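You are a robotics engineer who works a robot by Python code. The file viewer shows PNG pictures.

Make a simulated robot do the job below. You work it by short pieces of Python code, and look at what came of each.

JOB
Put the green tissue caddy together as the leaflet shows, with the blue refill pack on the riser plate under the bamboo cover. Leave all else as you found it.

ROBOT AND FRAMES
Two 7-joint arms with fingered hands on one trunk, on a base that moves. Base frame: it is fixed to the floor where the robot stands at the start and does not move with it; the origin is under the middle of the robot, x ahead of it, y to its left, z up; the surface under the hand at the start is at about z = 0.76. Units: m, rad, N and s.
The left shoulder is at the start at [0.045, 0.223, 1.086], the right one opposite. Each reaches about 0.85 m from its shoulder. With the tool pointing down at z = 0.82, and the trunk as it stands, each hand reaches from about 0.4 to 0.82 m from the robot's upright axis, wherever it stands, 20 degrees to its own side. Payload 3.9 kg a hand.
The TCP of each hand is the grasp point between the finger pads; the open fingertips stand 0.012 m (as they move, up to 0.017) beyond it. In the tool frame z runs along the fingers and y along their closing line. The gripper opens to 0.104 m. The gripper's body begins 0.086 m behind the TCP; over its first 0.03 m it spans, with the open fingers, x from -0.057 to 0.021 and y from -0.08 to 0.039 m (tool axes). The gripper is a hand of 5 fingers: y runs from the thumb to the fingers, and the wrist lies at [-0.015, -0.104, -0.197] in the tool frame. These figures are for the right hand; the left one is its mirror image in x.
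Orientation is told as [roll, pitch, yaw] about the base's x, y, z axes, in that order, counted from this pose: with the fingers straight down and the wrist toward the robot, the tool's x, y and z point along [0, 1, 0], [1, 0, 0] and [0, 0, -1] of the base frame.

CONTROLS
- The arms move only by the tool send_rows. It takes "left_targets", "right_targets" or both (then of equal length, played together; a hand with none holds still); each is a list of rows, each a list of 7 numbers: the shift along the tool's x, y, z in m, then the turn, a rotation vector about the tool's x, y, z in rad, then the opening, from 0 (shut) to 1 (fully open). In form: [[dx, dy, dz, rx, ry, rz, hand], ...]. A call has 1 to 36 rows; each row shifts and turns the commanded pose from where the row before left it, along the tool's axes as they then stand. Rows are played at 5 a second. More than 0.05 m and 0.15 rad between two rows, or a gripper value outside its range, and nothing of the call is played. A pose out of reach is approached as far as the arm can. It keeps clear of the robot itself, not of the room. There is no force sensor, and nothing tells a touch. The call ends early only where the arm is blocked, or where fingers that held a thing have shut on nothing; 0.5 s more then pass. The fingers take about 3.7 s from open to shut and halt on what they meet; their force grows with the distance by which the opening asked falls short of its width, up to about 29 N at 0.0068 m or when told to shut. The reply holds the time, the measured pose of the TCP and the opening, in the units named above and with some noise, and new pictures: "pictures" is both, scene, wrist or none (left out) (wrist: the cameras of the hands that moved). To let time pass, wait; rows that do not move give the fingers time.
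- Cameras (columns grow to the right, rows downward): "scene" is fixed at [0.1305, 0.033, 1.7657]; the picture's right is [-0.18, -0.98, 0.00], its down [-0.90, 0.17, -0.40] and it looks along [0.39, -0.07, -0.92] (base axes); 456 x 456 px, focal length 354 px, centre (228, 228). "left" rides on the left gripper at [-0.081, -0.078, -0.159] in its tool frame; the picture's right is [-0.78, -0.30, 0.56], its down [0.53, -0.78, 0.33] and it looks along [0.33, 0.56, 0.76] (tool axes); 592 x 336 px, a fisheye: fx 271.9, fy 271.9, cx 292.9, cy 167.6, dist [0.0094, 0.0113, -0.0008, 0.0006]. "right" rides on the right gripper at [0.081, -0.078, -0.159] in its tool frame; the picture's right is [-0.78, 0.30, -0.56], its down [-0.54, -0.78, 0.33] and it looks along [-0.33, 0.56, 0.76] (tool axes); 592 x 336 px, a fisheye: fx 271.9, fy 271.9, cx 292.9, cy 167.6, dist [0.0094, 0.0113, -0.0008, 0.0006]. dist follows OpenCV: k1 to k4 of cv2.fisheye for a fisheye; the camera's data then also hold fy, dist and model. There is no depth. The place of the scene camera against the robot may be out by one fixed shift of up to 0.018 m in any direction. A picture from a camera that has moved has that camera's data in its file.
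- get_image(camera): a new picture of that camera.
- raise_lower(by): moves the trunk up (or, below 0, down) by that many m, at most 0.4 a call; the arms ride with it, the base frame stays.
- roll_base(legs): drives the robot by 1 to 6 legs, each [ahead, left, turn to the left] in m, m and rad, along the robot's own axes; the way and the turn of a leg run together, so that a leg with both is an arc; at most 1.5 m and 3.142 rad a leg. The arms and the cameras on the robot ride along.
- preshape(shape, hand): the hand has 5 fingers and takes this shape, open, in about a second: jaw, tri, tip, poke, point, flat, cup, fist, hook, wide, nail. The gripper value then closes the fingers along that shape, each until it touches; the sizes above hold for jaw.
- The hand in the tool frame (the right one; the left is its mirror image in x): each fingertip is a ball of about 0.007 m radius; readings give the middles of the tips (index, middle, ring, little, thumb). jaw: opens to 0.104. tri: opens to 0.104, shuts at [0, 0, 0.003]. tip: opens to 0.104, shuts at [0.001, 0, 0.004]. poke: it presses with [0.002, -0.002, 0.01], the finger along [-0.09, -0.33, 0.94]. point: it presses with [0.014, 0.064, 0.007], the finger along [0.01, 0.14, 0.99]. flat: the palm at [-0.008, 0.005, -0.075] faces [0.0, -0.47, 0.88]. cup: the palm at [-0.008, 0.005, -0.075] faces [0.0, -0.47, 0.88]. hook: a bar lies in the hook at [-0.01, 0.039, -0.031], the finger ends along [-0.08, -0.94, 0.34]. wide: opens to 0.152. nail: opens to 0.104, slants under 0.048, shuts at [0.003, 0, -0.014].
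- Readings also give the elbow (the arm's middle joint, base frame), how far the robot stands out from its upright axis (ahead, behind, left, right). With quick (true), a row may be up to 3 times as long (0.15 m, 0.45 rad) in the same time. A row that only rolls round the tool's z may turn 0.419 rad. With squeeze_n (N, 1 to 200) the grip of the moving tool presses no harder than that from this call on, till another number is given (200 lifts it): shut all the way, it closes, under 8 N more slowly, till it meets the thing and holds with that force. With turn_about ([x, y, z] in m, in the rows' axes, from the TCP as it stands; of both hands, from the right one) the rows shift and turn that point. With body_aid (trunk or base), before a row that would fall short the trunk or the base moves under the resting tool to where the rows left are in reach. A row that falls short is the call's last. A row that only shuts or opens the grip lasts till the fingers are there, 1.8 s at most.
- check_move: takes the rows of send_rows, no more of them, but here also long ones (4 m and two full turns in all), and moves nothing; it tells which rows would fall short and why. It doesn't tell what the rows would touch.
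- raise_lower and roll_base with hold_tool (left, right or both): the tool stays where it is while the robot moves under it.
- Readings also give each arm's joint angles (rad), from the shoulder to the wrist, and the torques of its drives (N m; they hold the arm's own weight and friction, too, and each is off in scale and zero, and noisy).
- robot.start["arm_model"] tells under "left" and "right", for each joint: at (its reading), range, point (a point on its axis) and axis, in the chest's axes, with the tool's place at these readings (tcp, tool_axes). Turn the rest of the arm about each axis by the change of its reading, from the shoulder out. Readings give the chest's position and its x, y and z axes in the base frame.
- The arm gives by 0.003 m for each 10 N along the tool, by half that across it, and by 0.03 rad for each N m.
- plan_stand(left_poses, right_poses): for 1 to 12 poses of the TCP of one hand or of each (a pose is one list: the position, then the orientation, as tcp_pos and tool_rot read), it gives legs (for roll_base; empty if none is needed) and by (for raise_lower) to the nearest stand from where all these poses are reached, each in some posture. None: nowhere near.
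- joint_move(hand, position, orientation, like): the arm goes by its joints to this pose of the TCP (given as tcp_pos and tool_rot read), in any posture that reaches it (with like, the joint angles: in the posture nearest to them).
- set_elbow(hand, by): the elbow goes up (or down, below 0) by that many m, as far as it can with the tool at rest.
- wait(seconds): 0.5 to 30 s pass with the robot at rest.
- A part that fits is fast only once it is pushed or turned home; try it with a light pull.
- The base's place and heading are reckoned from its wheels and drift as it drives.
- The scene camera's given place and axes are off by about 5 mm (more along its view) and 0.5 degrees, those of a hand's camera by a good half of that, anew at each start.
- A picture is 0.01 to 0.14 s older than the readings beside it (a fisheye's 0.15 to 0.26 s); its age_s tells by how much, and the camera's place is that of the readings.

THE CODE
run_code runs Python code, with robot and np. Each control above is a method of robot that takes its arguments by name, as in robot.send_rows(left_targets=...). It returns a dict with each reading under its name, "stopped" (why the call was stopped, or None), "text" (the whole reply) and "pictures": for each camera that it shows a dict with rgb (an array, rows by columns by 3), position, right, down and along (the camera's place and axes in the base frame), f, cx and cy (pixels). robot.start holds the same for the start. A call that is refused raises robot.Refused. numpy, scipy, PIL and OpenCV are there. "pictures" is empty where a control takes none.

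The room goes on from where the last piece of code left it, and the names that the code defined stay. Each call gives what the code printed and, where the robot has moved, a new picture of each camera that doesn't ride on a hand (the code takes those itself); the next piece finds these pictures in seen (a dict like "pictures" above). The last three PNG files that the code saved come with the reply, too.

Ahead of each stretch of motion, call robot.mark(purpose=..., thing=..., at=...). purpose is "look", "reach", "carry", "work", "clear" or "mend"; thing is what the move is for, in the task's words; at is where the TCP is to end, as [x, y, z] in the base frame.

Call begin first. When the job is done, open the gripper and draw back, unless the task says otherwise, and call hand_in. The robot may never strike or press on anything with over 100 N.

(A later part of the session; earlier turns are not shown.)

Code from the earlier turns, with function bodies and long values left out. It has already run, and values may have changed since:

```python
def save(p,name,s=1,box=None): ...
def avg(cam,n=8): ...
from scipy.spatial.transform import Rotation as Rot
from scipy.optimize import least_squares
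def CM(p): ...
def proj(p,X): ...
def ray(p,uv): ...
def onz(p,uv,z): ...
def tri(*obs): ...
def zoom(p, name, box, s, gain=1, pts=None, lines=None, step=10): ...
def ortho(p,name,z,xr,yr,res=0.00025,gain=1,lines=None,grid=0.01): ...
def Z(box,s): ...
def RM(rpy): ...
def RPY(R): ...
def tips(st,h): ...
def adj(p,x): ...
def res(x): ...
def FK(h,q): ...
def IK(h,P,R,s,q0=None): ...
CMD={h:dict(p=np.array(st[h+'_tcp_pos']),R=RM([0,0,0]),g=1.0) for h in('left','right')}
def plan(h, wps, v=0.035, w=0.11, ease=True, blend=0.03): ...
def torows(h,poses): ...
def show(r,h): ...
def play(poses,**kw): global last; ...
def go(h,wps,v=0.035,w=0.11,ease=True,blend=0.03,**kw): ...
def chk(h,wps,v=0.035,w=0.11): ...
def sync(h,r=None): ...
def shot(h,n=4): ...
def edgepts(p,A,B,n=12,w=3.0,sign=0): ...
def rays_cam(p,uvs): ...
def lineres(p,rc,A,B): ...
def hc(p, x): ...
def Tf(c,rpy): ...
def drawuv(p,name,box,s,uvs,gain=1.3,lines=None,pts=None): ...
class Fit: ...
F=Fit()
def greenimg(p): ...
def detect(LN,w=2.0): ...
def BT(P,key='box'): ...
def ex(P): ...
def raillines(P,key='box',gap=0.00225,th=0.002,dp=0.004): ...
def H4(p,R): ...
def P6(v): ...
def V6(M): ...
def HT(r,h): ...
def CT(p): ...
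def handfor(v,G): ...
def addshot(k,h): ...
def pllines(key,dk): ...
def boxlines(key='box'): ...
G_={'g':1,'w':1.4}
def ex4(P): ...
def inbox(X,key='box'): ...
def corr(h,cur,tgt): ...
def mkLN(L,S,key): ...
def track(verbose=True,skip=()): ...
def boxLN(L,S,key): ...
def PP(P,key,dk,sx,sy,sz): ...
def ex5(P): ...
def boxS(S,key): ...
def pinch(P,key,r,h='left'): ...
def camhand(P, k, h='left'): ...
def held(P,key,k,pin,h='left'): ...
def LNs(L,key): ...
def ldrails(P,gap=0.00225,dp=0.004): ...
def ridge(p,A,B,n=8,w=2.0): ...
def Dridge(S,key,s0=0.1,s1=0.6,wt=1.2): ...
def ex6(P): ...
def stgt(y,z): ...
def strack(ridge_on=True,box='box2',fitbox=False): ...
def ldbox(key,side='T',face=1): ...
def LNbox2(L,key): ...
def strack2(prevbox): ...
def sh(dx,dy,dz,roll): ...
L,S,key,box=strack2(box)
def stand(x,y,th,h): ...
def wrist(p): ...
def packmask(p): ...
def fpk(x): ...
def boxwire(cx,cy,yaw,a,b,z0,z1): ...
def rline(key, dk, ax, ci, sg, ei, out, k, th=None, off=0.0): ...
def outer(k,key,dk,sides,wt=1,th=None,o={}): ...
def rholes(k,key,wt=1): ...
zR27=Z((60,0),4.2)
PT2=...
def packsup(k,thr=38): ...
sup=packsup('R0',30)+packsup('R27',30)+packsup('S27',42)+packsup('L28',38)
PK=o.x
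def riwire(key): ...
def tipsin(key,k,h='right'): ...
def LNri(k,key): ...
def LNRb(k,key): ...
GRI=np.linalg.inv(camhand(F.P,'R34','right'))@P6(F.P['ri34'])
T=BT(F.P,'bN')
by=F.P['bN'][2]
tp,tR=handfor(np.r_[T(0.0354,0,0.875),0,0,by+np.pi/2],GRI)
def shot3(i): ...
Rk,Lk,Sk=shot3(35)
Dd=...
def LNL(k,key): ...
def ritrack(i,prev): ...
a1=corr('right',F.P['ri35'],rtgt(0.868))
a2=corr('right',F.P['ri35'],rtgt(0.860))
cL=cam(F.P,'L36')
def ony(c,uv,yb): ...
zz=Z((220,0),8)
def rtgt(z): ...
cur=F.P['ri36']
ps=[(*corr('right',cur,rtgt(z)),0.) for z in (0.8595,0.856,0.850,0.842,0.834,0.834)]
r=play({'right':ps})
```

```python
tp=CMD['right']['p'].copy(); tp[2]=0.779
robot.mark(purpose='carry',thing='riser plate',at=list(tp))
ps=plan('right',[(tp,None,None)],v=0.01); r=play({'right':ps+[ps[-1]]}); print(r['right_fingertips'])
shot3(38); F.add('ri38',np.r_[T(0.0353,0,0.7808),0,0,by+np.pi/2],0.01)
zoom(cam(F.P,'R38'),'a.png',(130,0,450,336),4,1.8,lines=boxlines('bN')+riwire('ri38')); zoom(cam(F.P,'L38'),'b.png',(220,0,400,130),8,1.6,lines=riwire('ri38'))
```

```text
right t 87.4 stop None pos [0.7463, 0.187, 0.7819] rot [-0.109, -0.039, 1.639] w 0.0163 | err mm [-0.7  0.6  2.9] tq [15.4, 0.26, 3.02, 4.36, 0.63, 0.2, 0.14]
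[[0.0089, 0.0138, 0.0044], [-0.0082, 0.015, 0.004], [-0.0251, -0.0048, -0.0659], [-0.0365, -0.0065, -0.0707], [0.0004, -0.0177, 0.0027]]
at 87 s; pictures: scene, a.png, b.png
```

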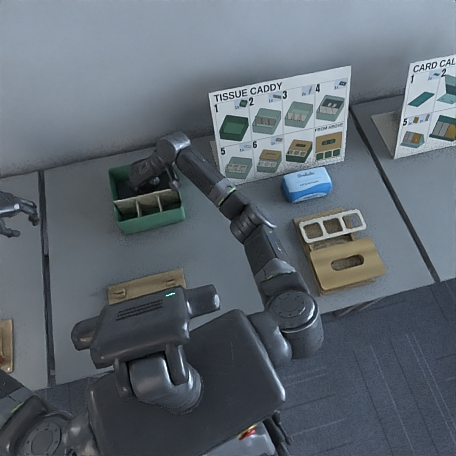

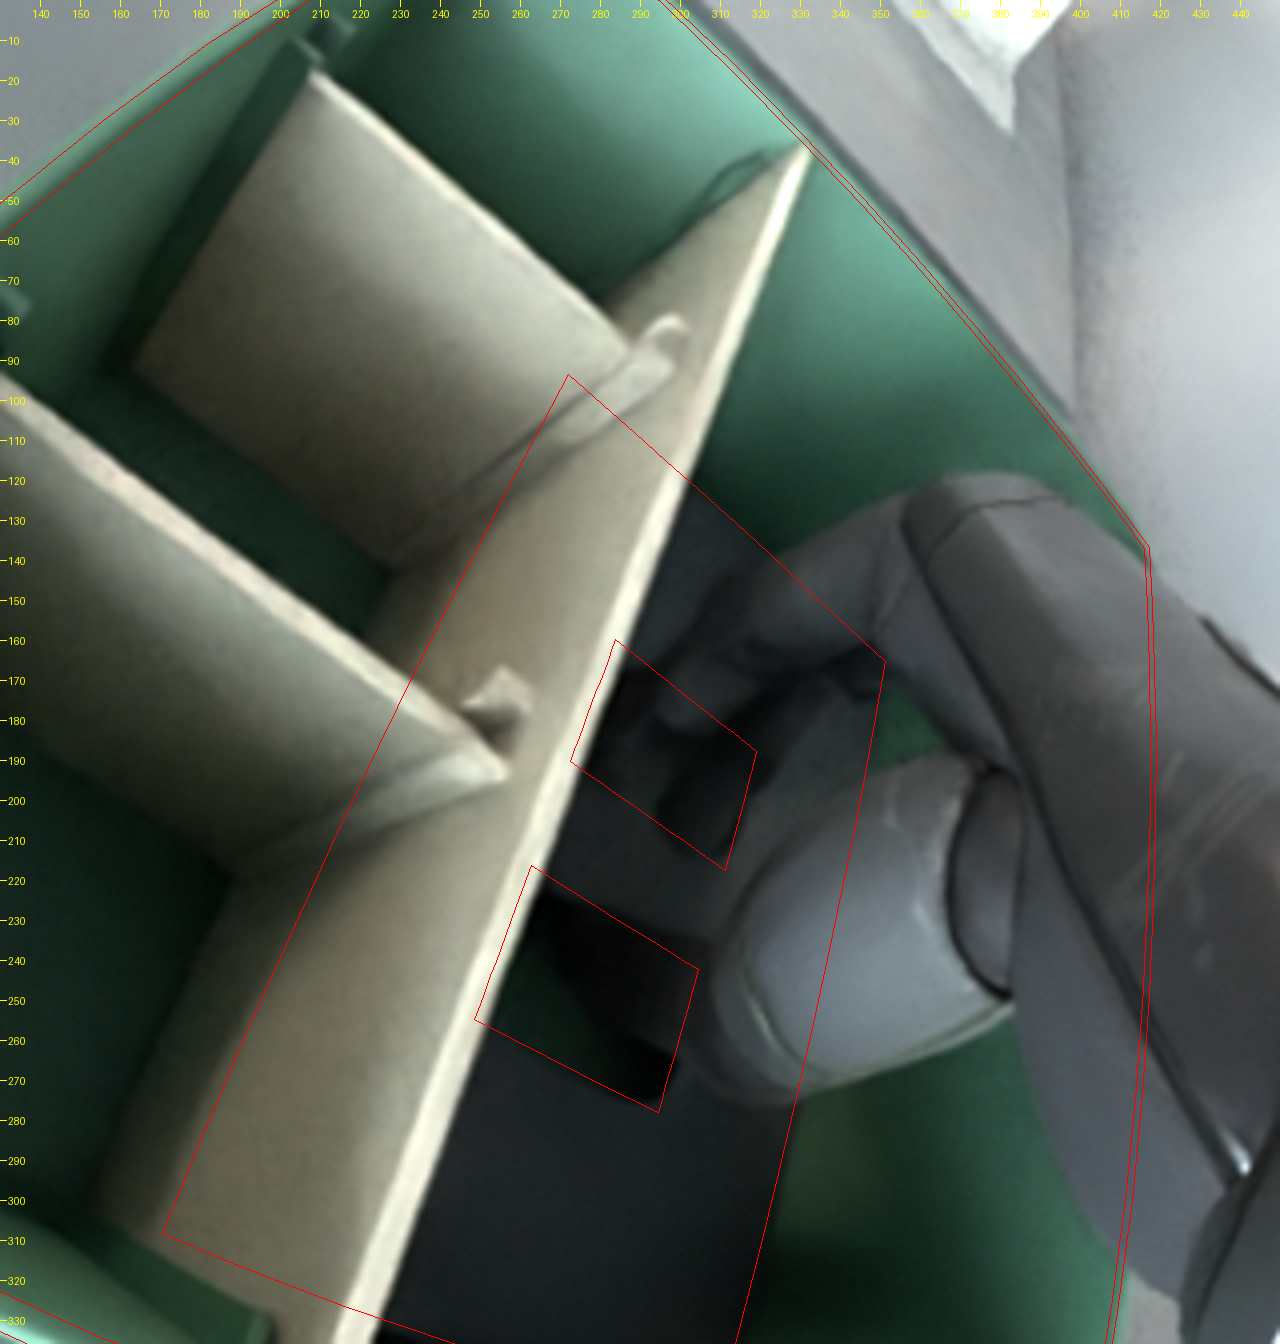

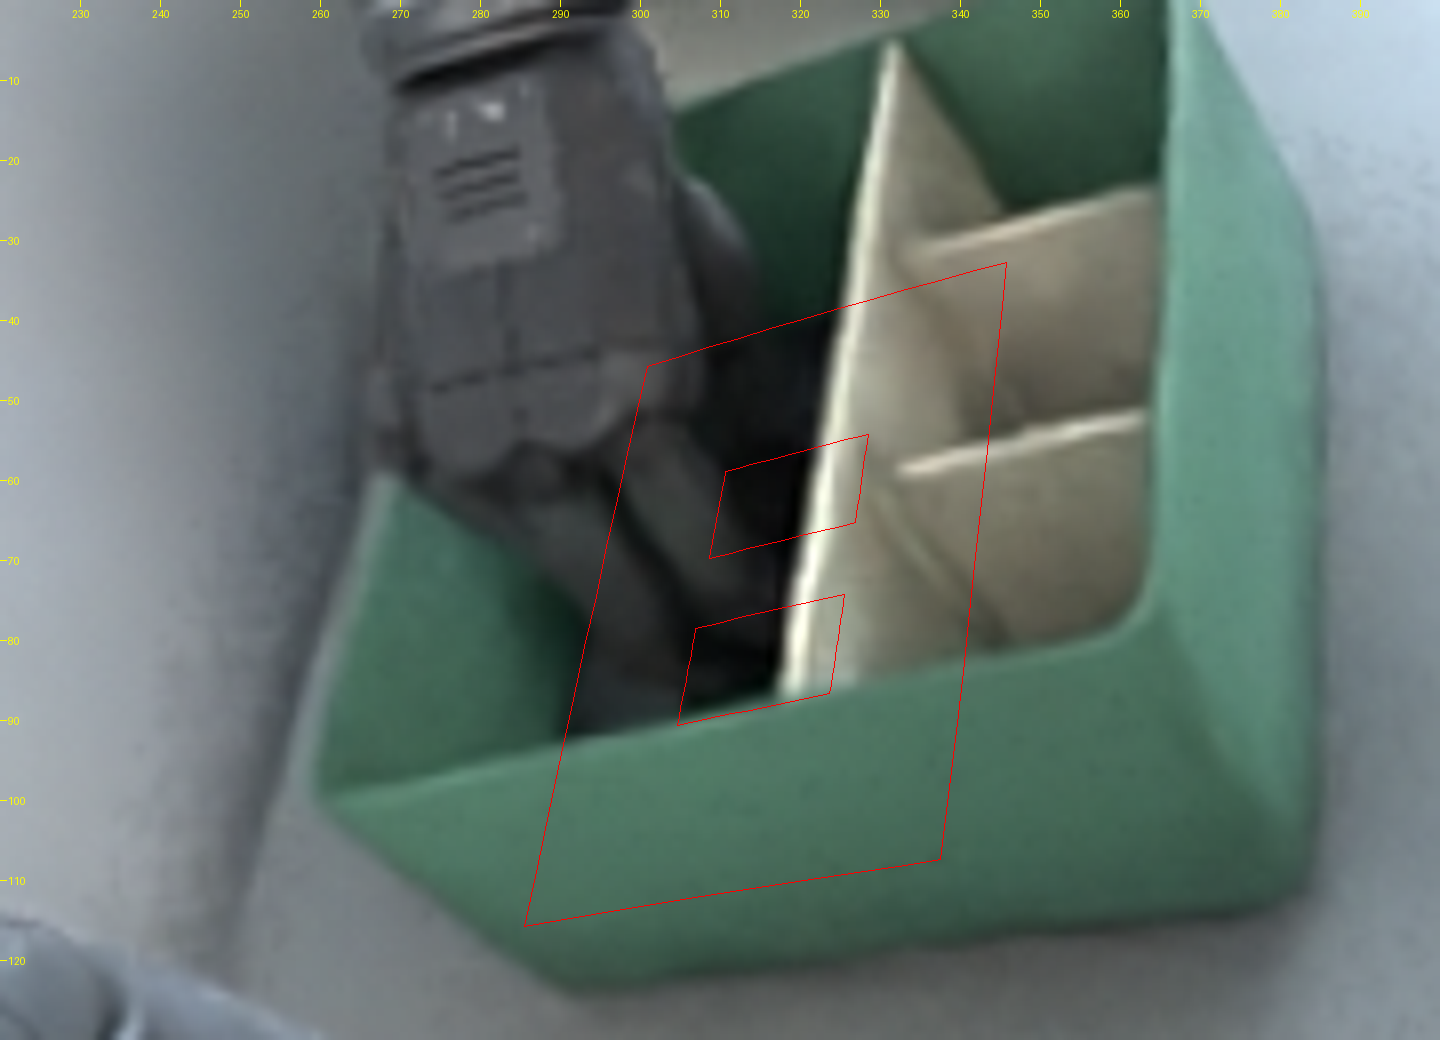

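```python
print('leaflet TR',tri((cam(F.P,'S27'),(351,65.5)),(cam(F.P,'R27'),zR27(1422,177)))[0],'BR',tri((cam(F.P,'S27'),(344,161)),(cam(F.P,'R27'),zR27(1077,567)))[0],'BL',tri(*[(cam(F.P,k),uv) for k,uv in PT2['leaf']])[0])
def drift(X):
    b0=F.P[box]; b1=F.P['bN']; X=np.array(X,float); return Rot.from_euler('z',0.5*(b1[2]-b0[2])).apply(X-[b0[0],b0[1],0])+[b1[0],b1[1],0]
pk=drift([PK[0],PK[1],0.88]); print(pk)
p=CMD['right']['p']+[0,0,0.002];R=CMD['right']['R']
robot.mark(purpose='clear',thing='riser plate',at=list(p+[0,0,0.11]))
r=play({'right':[(p,R,0.0),(p,R,0.3)]})
wps=[(p+[0,0,0.03],None,None),(p+[-0.005,0,0.115],None,None),([0.65,0.08,0.905],[-0.05,0,1.62],None),([0.63,-0.12,0.90],[0,0,1.62],None),(pk,[0,0,1.62],None)]
t=chk('right',wps,v=0.03)
if t.startswith('every'):
    robot.mark(purpose='reach',thing='blue refill pack',at=[pk[0],pk[1],0.785])
    ps=plan('right',wps,v=0.028,blend=0.018); n=len(ps)
    ps=[(a,b,float(np.clip(0.3+0.7*(i-6)/14,0.3,1))) for i,(a,b,c) in enumerate(ps)]
    r=play({'right':ps}); print(r['right_joint angles'],r['right_elbow'])
    last=r=robot.preshape(shape='wide',hand='right'); print(r['right_fingertips'],r['right_gripper_width'])
    shot3(39)
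    zoom(cam(F.P,'R39'),'a.png',(100,60,420,336),4.6,1.2,lines=boxwire(pk[0],pk[1],*PK[2:5],0.7625,0.7625+PK[5]),pts=tips(r,'right')); zoom(cam(F.P,'S39'),'b.png',(100,150,195,240),11,1.8,lines=riwire('ri38'))
```

```text
leaflet TR [ 0.8871 -0.4619  1.0284] BR [ 0.7343 -0.4677  0.7751] BL [ 0.7189 -0.055   0.7654]
[ 0.6647 -0.3172  0.88  ]
right t 89.1 stop None pos [0.7472, 0.1866, 0.7824] rot [-0.107, -0.038, 1.64] w 0.031 | err mm [0.2 0.2 1.4] tq [17.63, 0.72, 3.74, 4.27, 0.96, 0.3, 0.14]
every row is in reach
right fingertips at the last pose, as now bent (base frame): [[0.655, -0.295, 0.877], [0.672, -0.294, 0.877], [0.69, -0.323, 0.939], [0.701, -0.324, 0.945], [0.666, -0.34, 0.878]]
right t 95.3 stop None pos [0.6639, -0.317, 0.883] rot [-0.003, 0.005, 1.617] w 0.1018 | err mm [-0.8  0.2  3. ] tq [8.19, 9.16, 4.84, 2.85, 1.24, -0.06, 0.16]
[0.834, 1.227, -0.272, 1.077, 1.775, -1.869, -1.532] [0.3897, -0.3706, 1.0103]
[[0.0064, 0.0815, -0.0134], [-0.0113, 0.0812, -0.0122], [-0.0287, 0.0793, -0.0139], [-0.0455, 0.0694, -0.0287], [0.0013, -0.0829, -0.014]] 0.1504
at 96 s; pictures: scene, a.png, b.png
```

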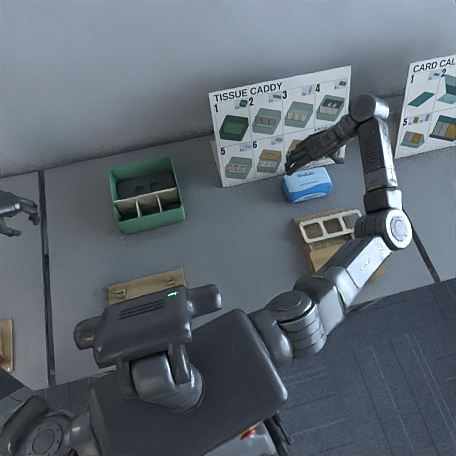

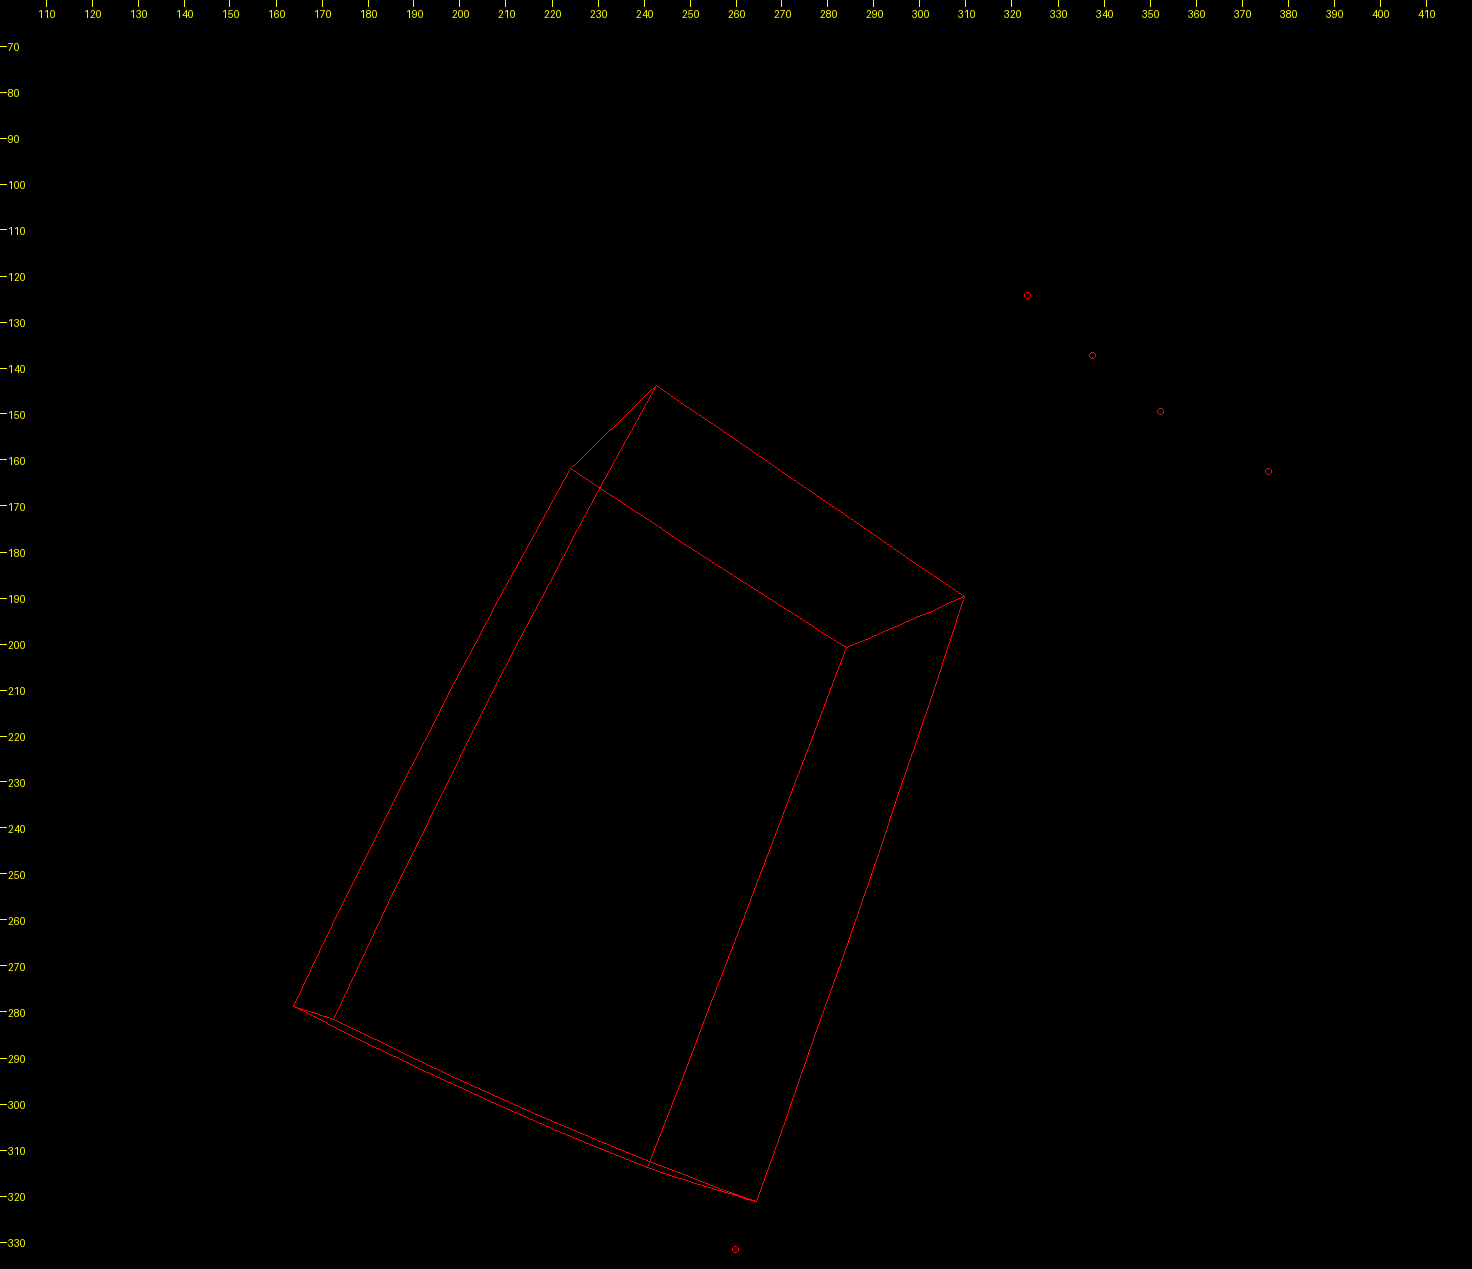

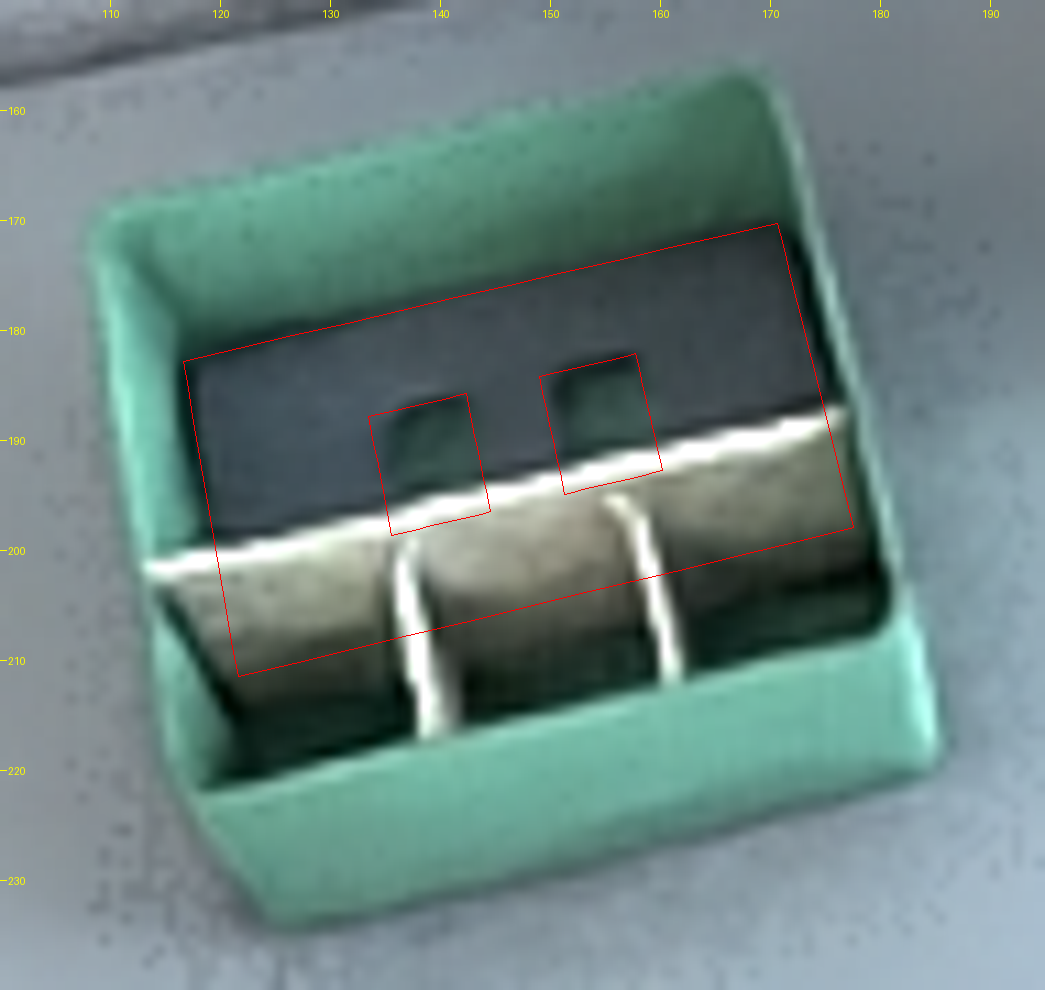

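```python
def camgap(r,h='right'):
    M=HT(r,h); w=(M@[-0.015,-0.104,-0.197,1])[:3]; c=(M@[0.081,-0.078,-0.159,1])[:3]; e=np.array(r[h+'_elbow']); d=(e-w)/np.linalg.norm(e-w); return np.linalg.norm(np.cross(c-w,d))
print(camgap(last))
robot.mark(purpose='reach',thing='blue refill pack',at=[pk[0],pk[1],0.785])
last=r=robot.set_elbow(hand='right',by=0.13); show(r,'right'); print(r['right_joint angles'],r['right_elbow'],camgap(r))
shot3(40)
zoom(cam(F.P,'R40'),'a.png',(100,60,420,336),4.6,1.2,lines=boxwire(pk[0],pk[1],*PK[2:5],0.7625,0.7625+PK[5]),pts=tips(r,'right'))
```

```text
0.015474906222571798
right t 99.3 stop None pos [0.6645, -0.3172, 0.8813] rot [-0.002, 0.002, 1.618] w 0.1514 | err mm [-0.2 -0.   1.3] tq [7.75, -6.25, 5.15, -0.15, 1.26, -0.19, 0.05]
[2.316, 1.333, -2.442, 1.068, 2.461, -1.504, -1.758] [0.3851, -0.3819, 1.1251] 0.05365720364976345
at 99 s; pictures: scene, a.png
```

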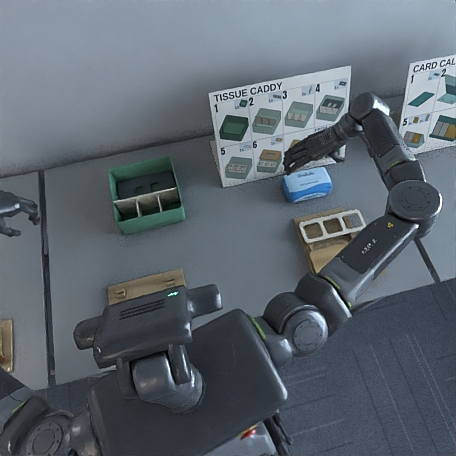

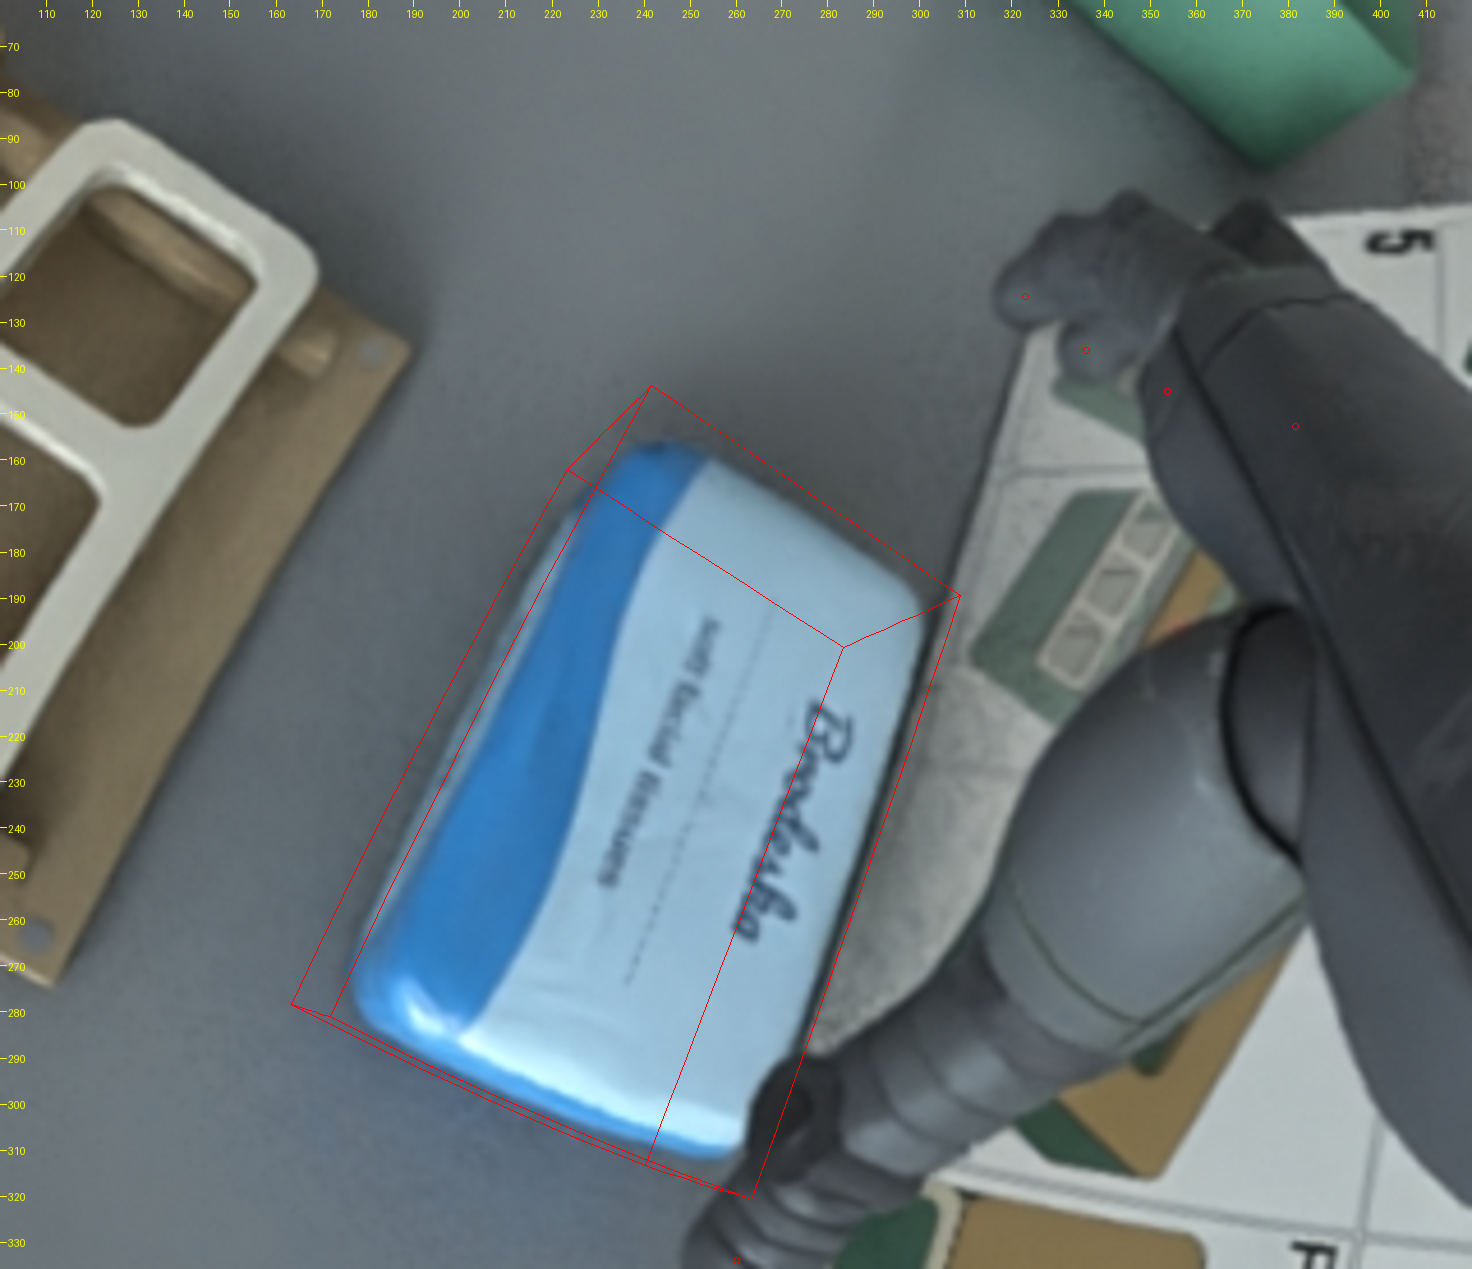

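```python
F.add('frN',np.r_[drift(F.P['fr0'][:3]),F.P['fr0'][3:]],[.004,.004,.0007,.0005,.0005,.004])
for w in (5,2):
    Dd=detect(outer('R40','frN','fd',[('+x',.3,.92),('+y',.25,.8),('-x',.6,.92)]),w); F.solve(mkres(Dd),['frN'])
report(Dd); off=F.P['frN'][:3]-F.P['fr0'][:3]; print('off',off,F.P['frN'])
sup40=packsup('R40',36)
def fpk2(x):
    R=Rot.from_euler('z',x[2]).as_matrix(); h=np.array([x[3],x[4],x[5]/2]); c=np.array([x[0],x[1],0.7625+x[5]/2]); o=np.array([x[7],x[8],0])
    return [(n@(c-o)+np.abs(n@R)@(h-x[6])+x[6]-d)*600 for n,d in sup]+[(n@c+np.abs(n@R)@(h-x[6])+x[6]-d)*1200 for n,d in sup40]+list((o-off)[:2]*2000)
o=least_squares(fpk2,np.r_[PK,0,0],loss='soft_l1',x_scale=0.01); print(o.x,np.round(o.fun[-38:],1)); PN=o.x
ortho(cam(F.P,'R40'),'a.png',0.805,(0.6,0.73),(-0.41,-0.22),0.00015,1.2,lines=boxwire(*PN[:5],0,0)[:1])
print(last['right_fingertips'])
```

```text
0:R40 n10 0.02/0.19; 1:R40 n10 0.02/0.13; 2:R40 n10 -0.01/0.07; 
off [ 0.0035 -0.0018 -0.    ] [ 0.5138 -0.3537  0.7926  0.      0.      0.0602]
[ 0.6672 -0.3167  0.0549  0.0439  0.0731  0.0526  0.0164  0.0035  0.0013] [ 2.8  2.8 -1.1  1.  -0.1 -0.8 -1.  -0.9 -0.3  0.8  1.4  0.7  0.3  0.2 -0.   0.   0.1  0.4  1.4  0.8  0.8  1.6  1.2 -0.4 -0.6 -0.7 -0.2 -0.4 -1.
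 -0.9 -0.7  0.9  1.   0.9  1.4  2.1 -0.   6. ]
[[0.0055, 0.0829, -0.0141], [-0.0112, 0.0832, -0.013], [-0.0288, 0.0839, -0.0174], [-0.045, 0.077, -0.0375], [0.0002, -0.0841, -0.0165]]
at 99 s; pictures: a.png
```

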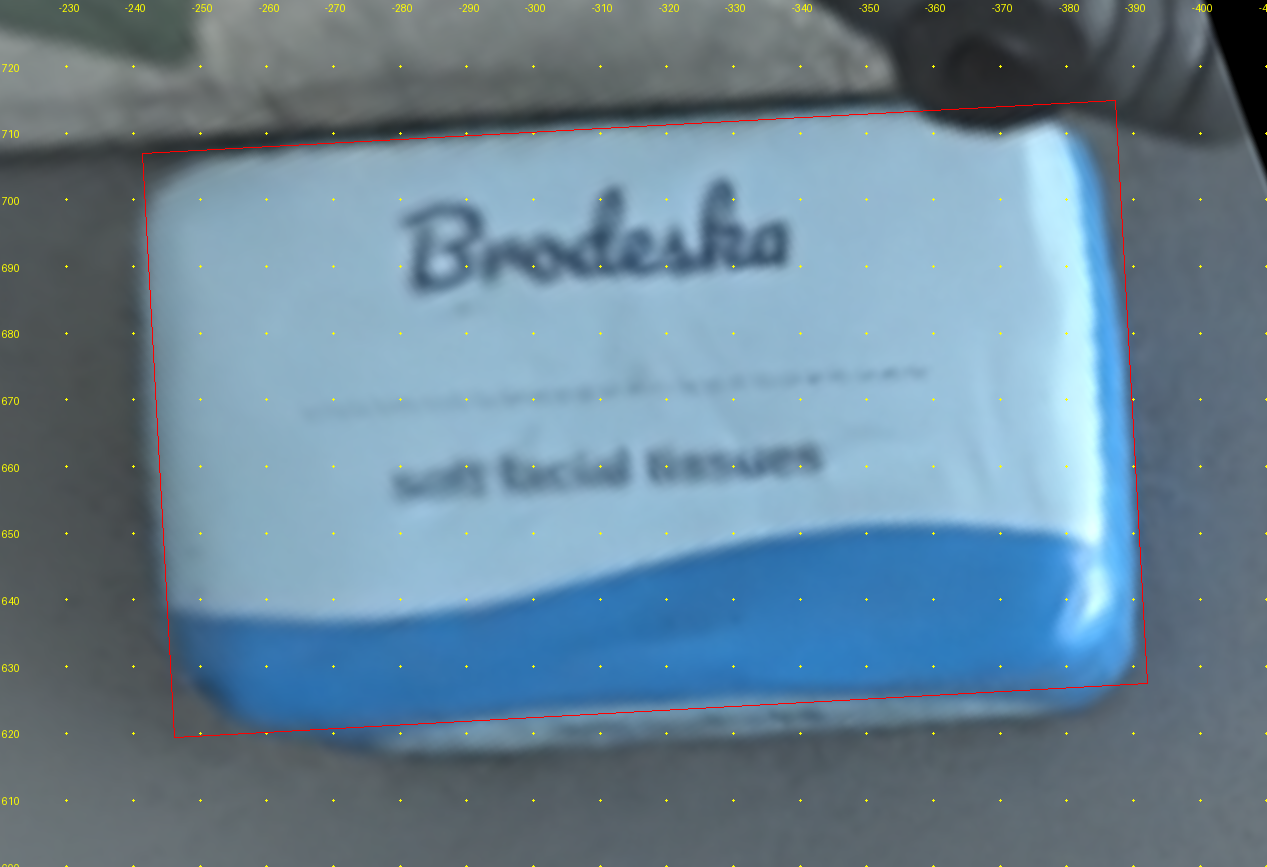

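```python
print(camhand(F.P,'R40','right')[:3,3],last['right_tcp_pos'])
gp=np.array([PN[0]-0.004,PN[1]-0.0003,0.803])
ps=plan('right',[(gp,[0,0,PN[2]+np.pi/2],1.0)],v=0.018); r=play({'right':ps+[ps[-1]]}); print(tips(r,'right'),r['right_elbow'],camgap(r))
shot3(41)
zoom(cam(F.P,'R41'),'a.png',(130,60,420,336),4.8,1.2,lines=boxwire(*PN[:5],0.7625,0.7625+PN[5]),pts=tips(r,'right'))
zoom(cam(F.P,'S41'),'b.png',(260,130,370,220),11,1.3)
```

```text
[ 0.6644 -0.317   0.8811] [0.6645, -0.3172, 0.8813]
right t 100.9 stop None pos [0.663, -0.3164, 0.8038] rot [0.001, 0.001, 1.627] w 0.1514 | err mm [-0.2  0.6  0.8] tq [8.6, -1.79, 5.07, 0.3, 1.17, -0.25, 0.13]
[[ 0.6529 -0.2339  0.8178]
 [ 0.6695 -0.2327  0.8167]
 [ 0.6871 -0.231   0.8211]
 [ 0.7036 -0.237   0.8412]
 [ 0.6675 -0.4004  0.8204]] [0.3949, -0.3785, 1.0914] 0.0659672954758824
at 101 s; pictures: scene, a.png, b.png
```

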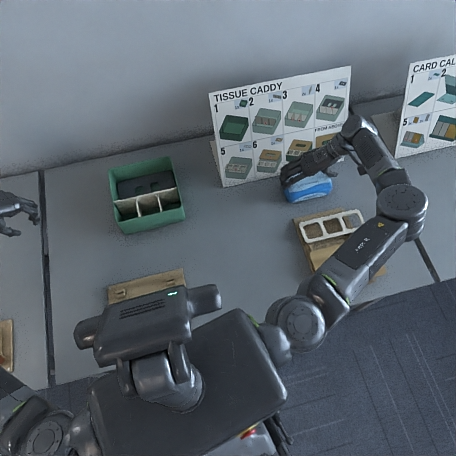

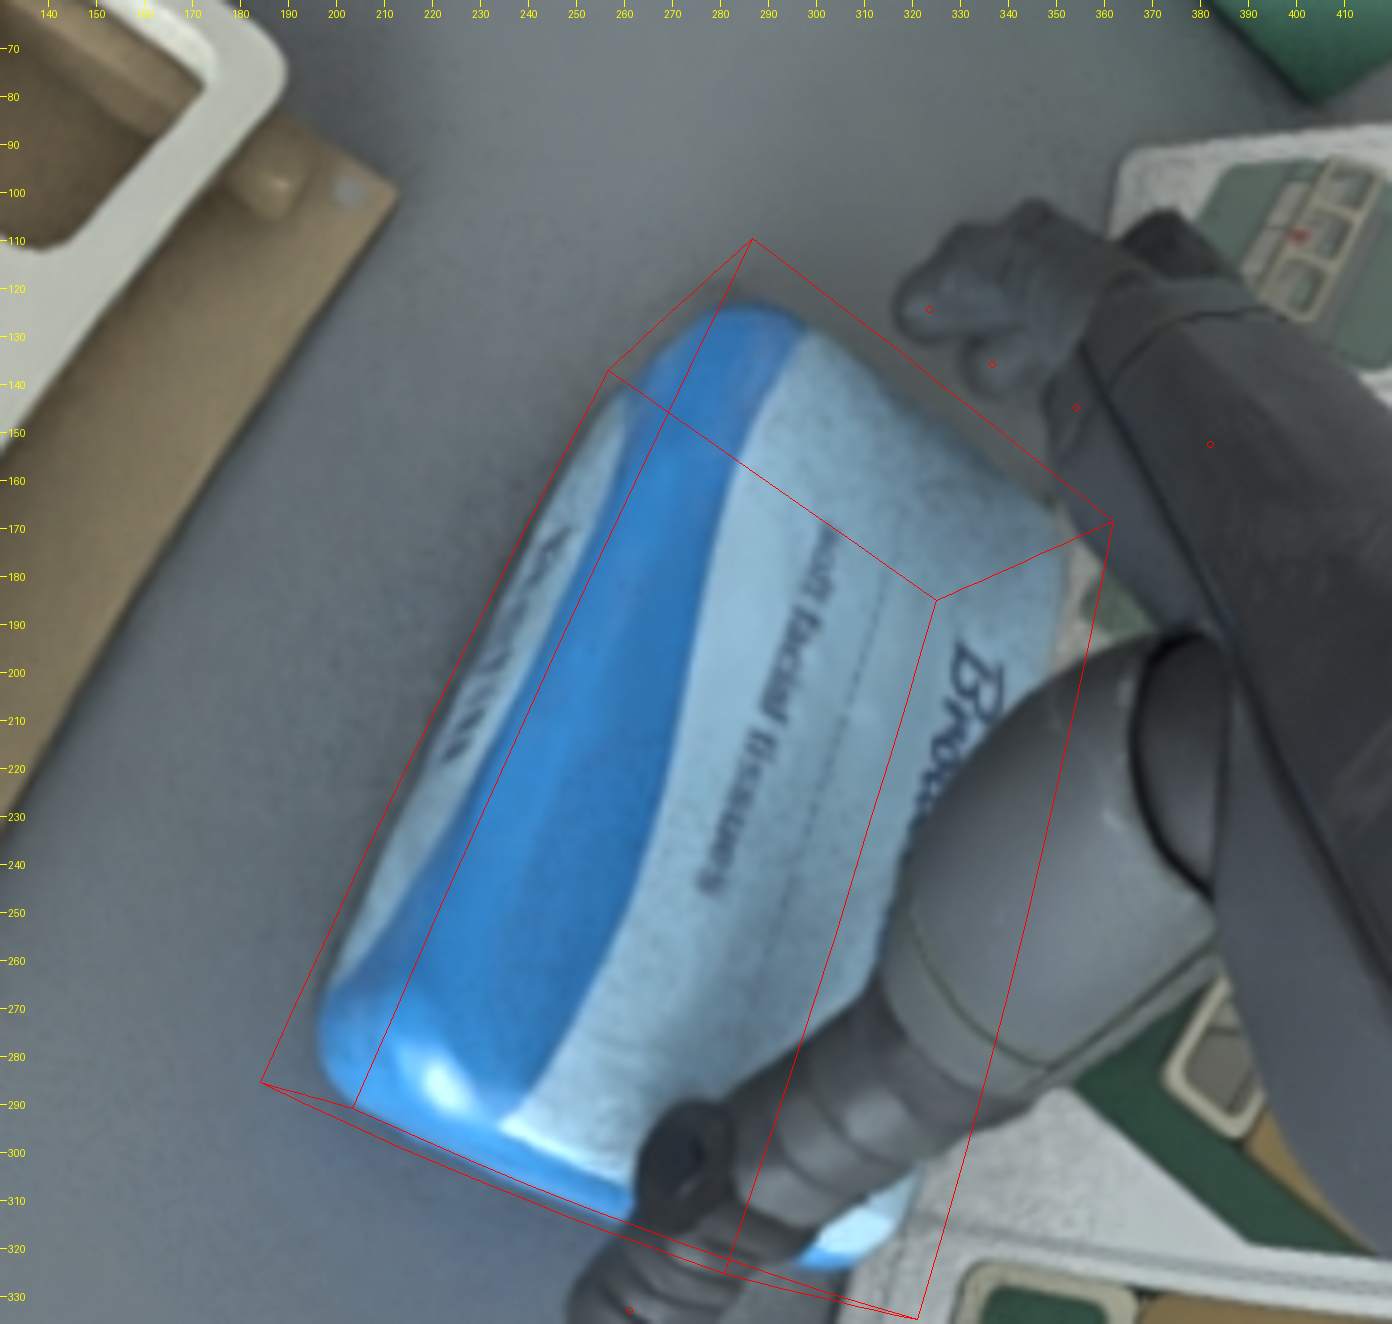

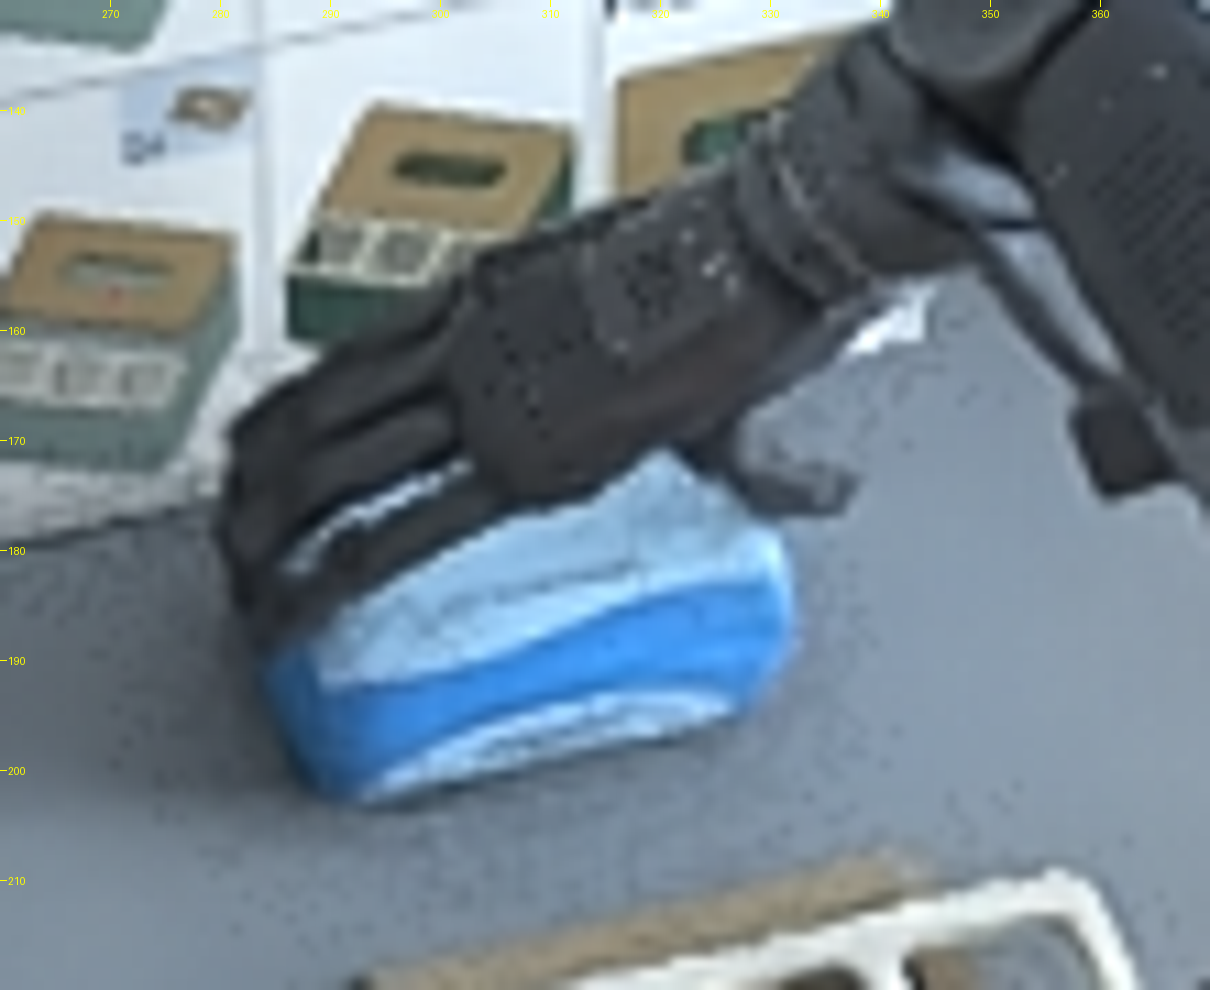

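```python
gp2=gp+[0,-0.001,-0.022]
ps=plan('right',[(gp2,None,1.0)],v=0.007); r=play({'right':ps}); print(tips(r,'right'),r['right_fingertips'])
shot3(42)
zoom(cam(F.P,'R42'),'a.png',(130,60,420,336),4.8,1.2,lines=boxwire(*PN[:5],0.7625,0.7625+PN[5]),pts=tips(r,'right'))
zoom(cam(F.P,'S42'),'b.png',(260,130,370,220),11,1.3)
```

```text
right t 102.2 stop None pos [0.664, -0.3174, 0.7868] rot [-0.004, 0.017, 1.625] w 0.1514 | err mm [0.8 0.6 5.8] tq [5.69, -0.65, 3.04, 0.67, 0.98, -0.07, 0.11]
[[ 0.6539 -0.2347  0.7995]
 [ 0.6706 -0.2335  0.7984]
 [ 0.6881 -0.2318  0.8029]
 [ 0.7046 -0.2375  0.8232]
 [ 0.6683 -0.4005  0.8027]] [[0.0055, 0.0829, -0.0141], [-0.0112, 0.0832, -0.013], [-0.0288, 0.0839, -0.0174], [-0.045, 0.077, -0.0375], [0.0002, -0.0835, -0.0145]]
at 102 s; pictures: scene, a.png, b.png
```

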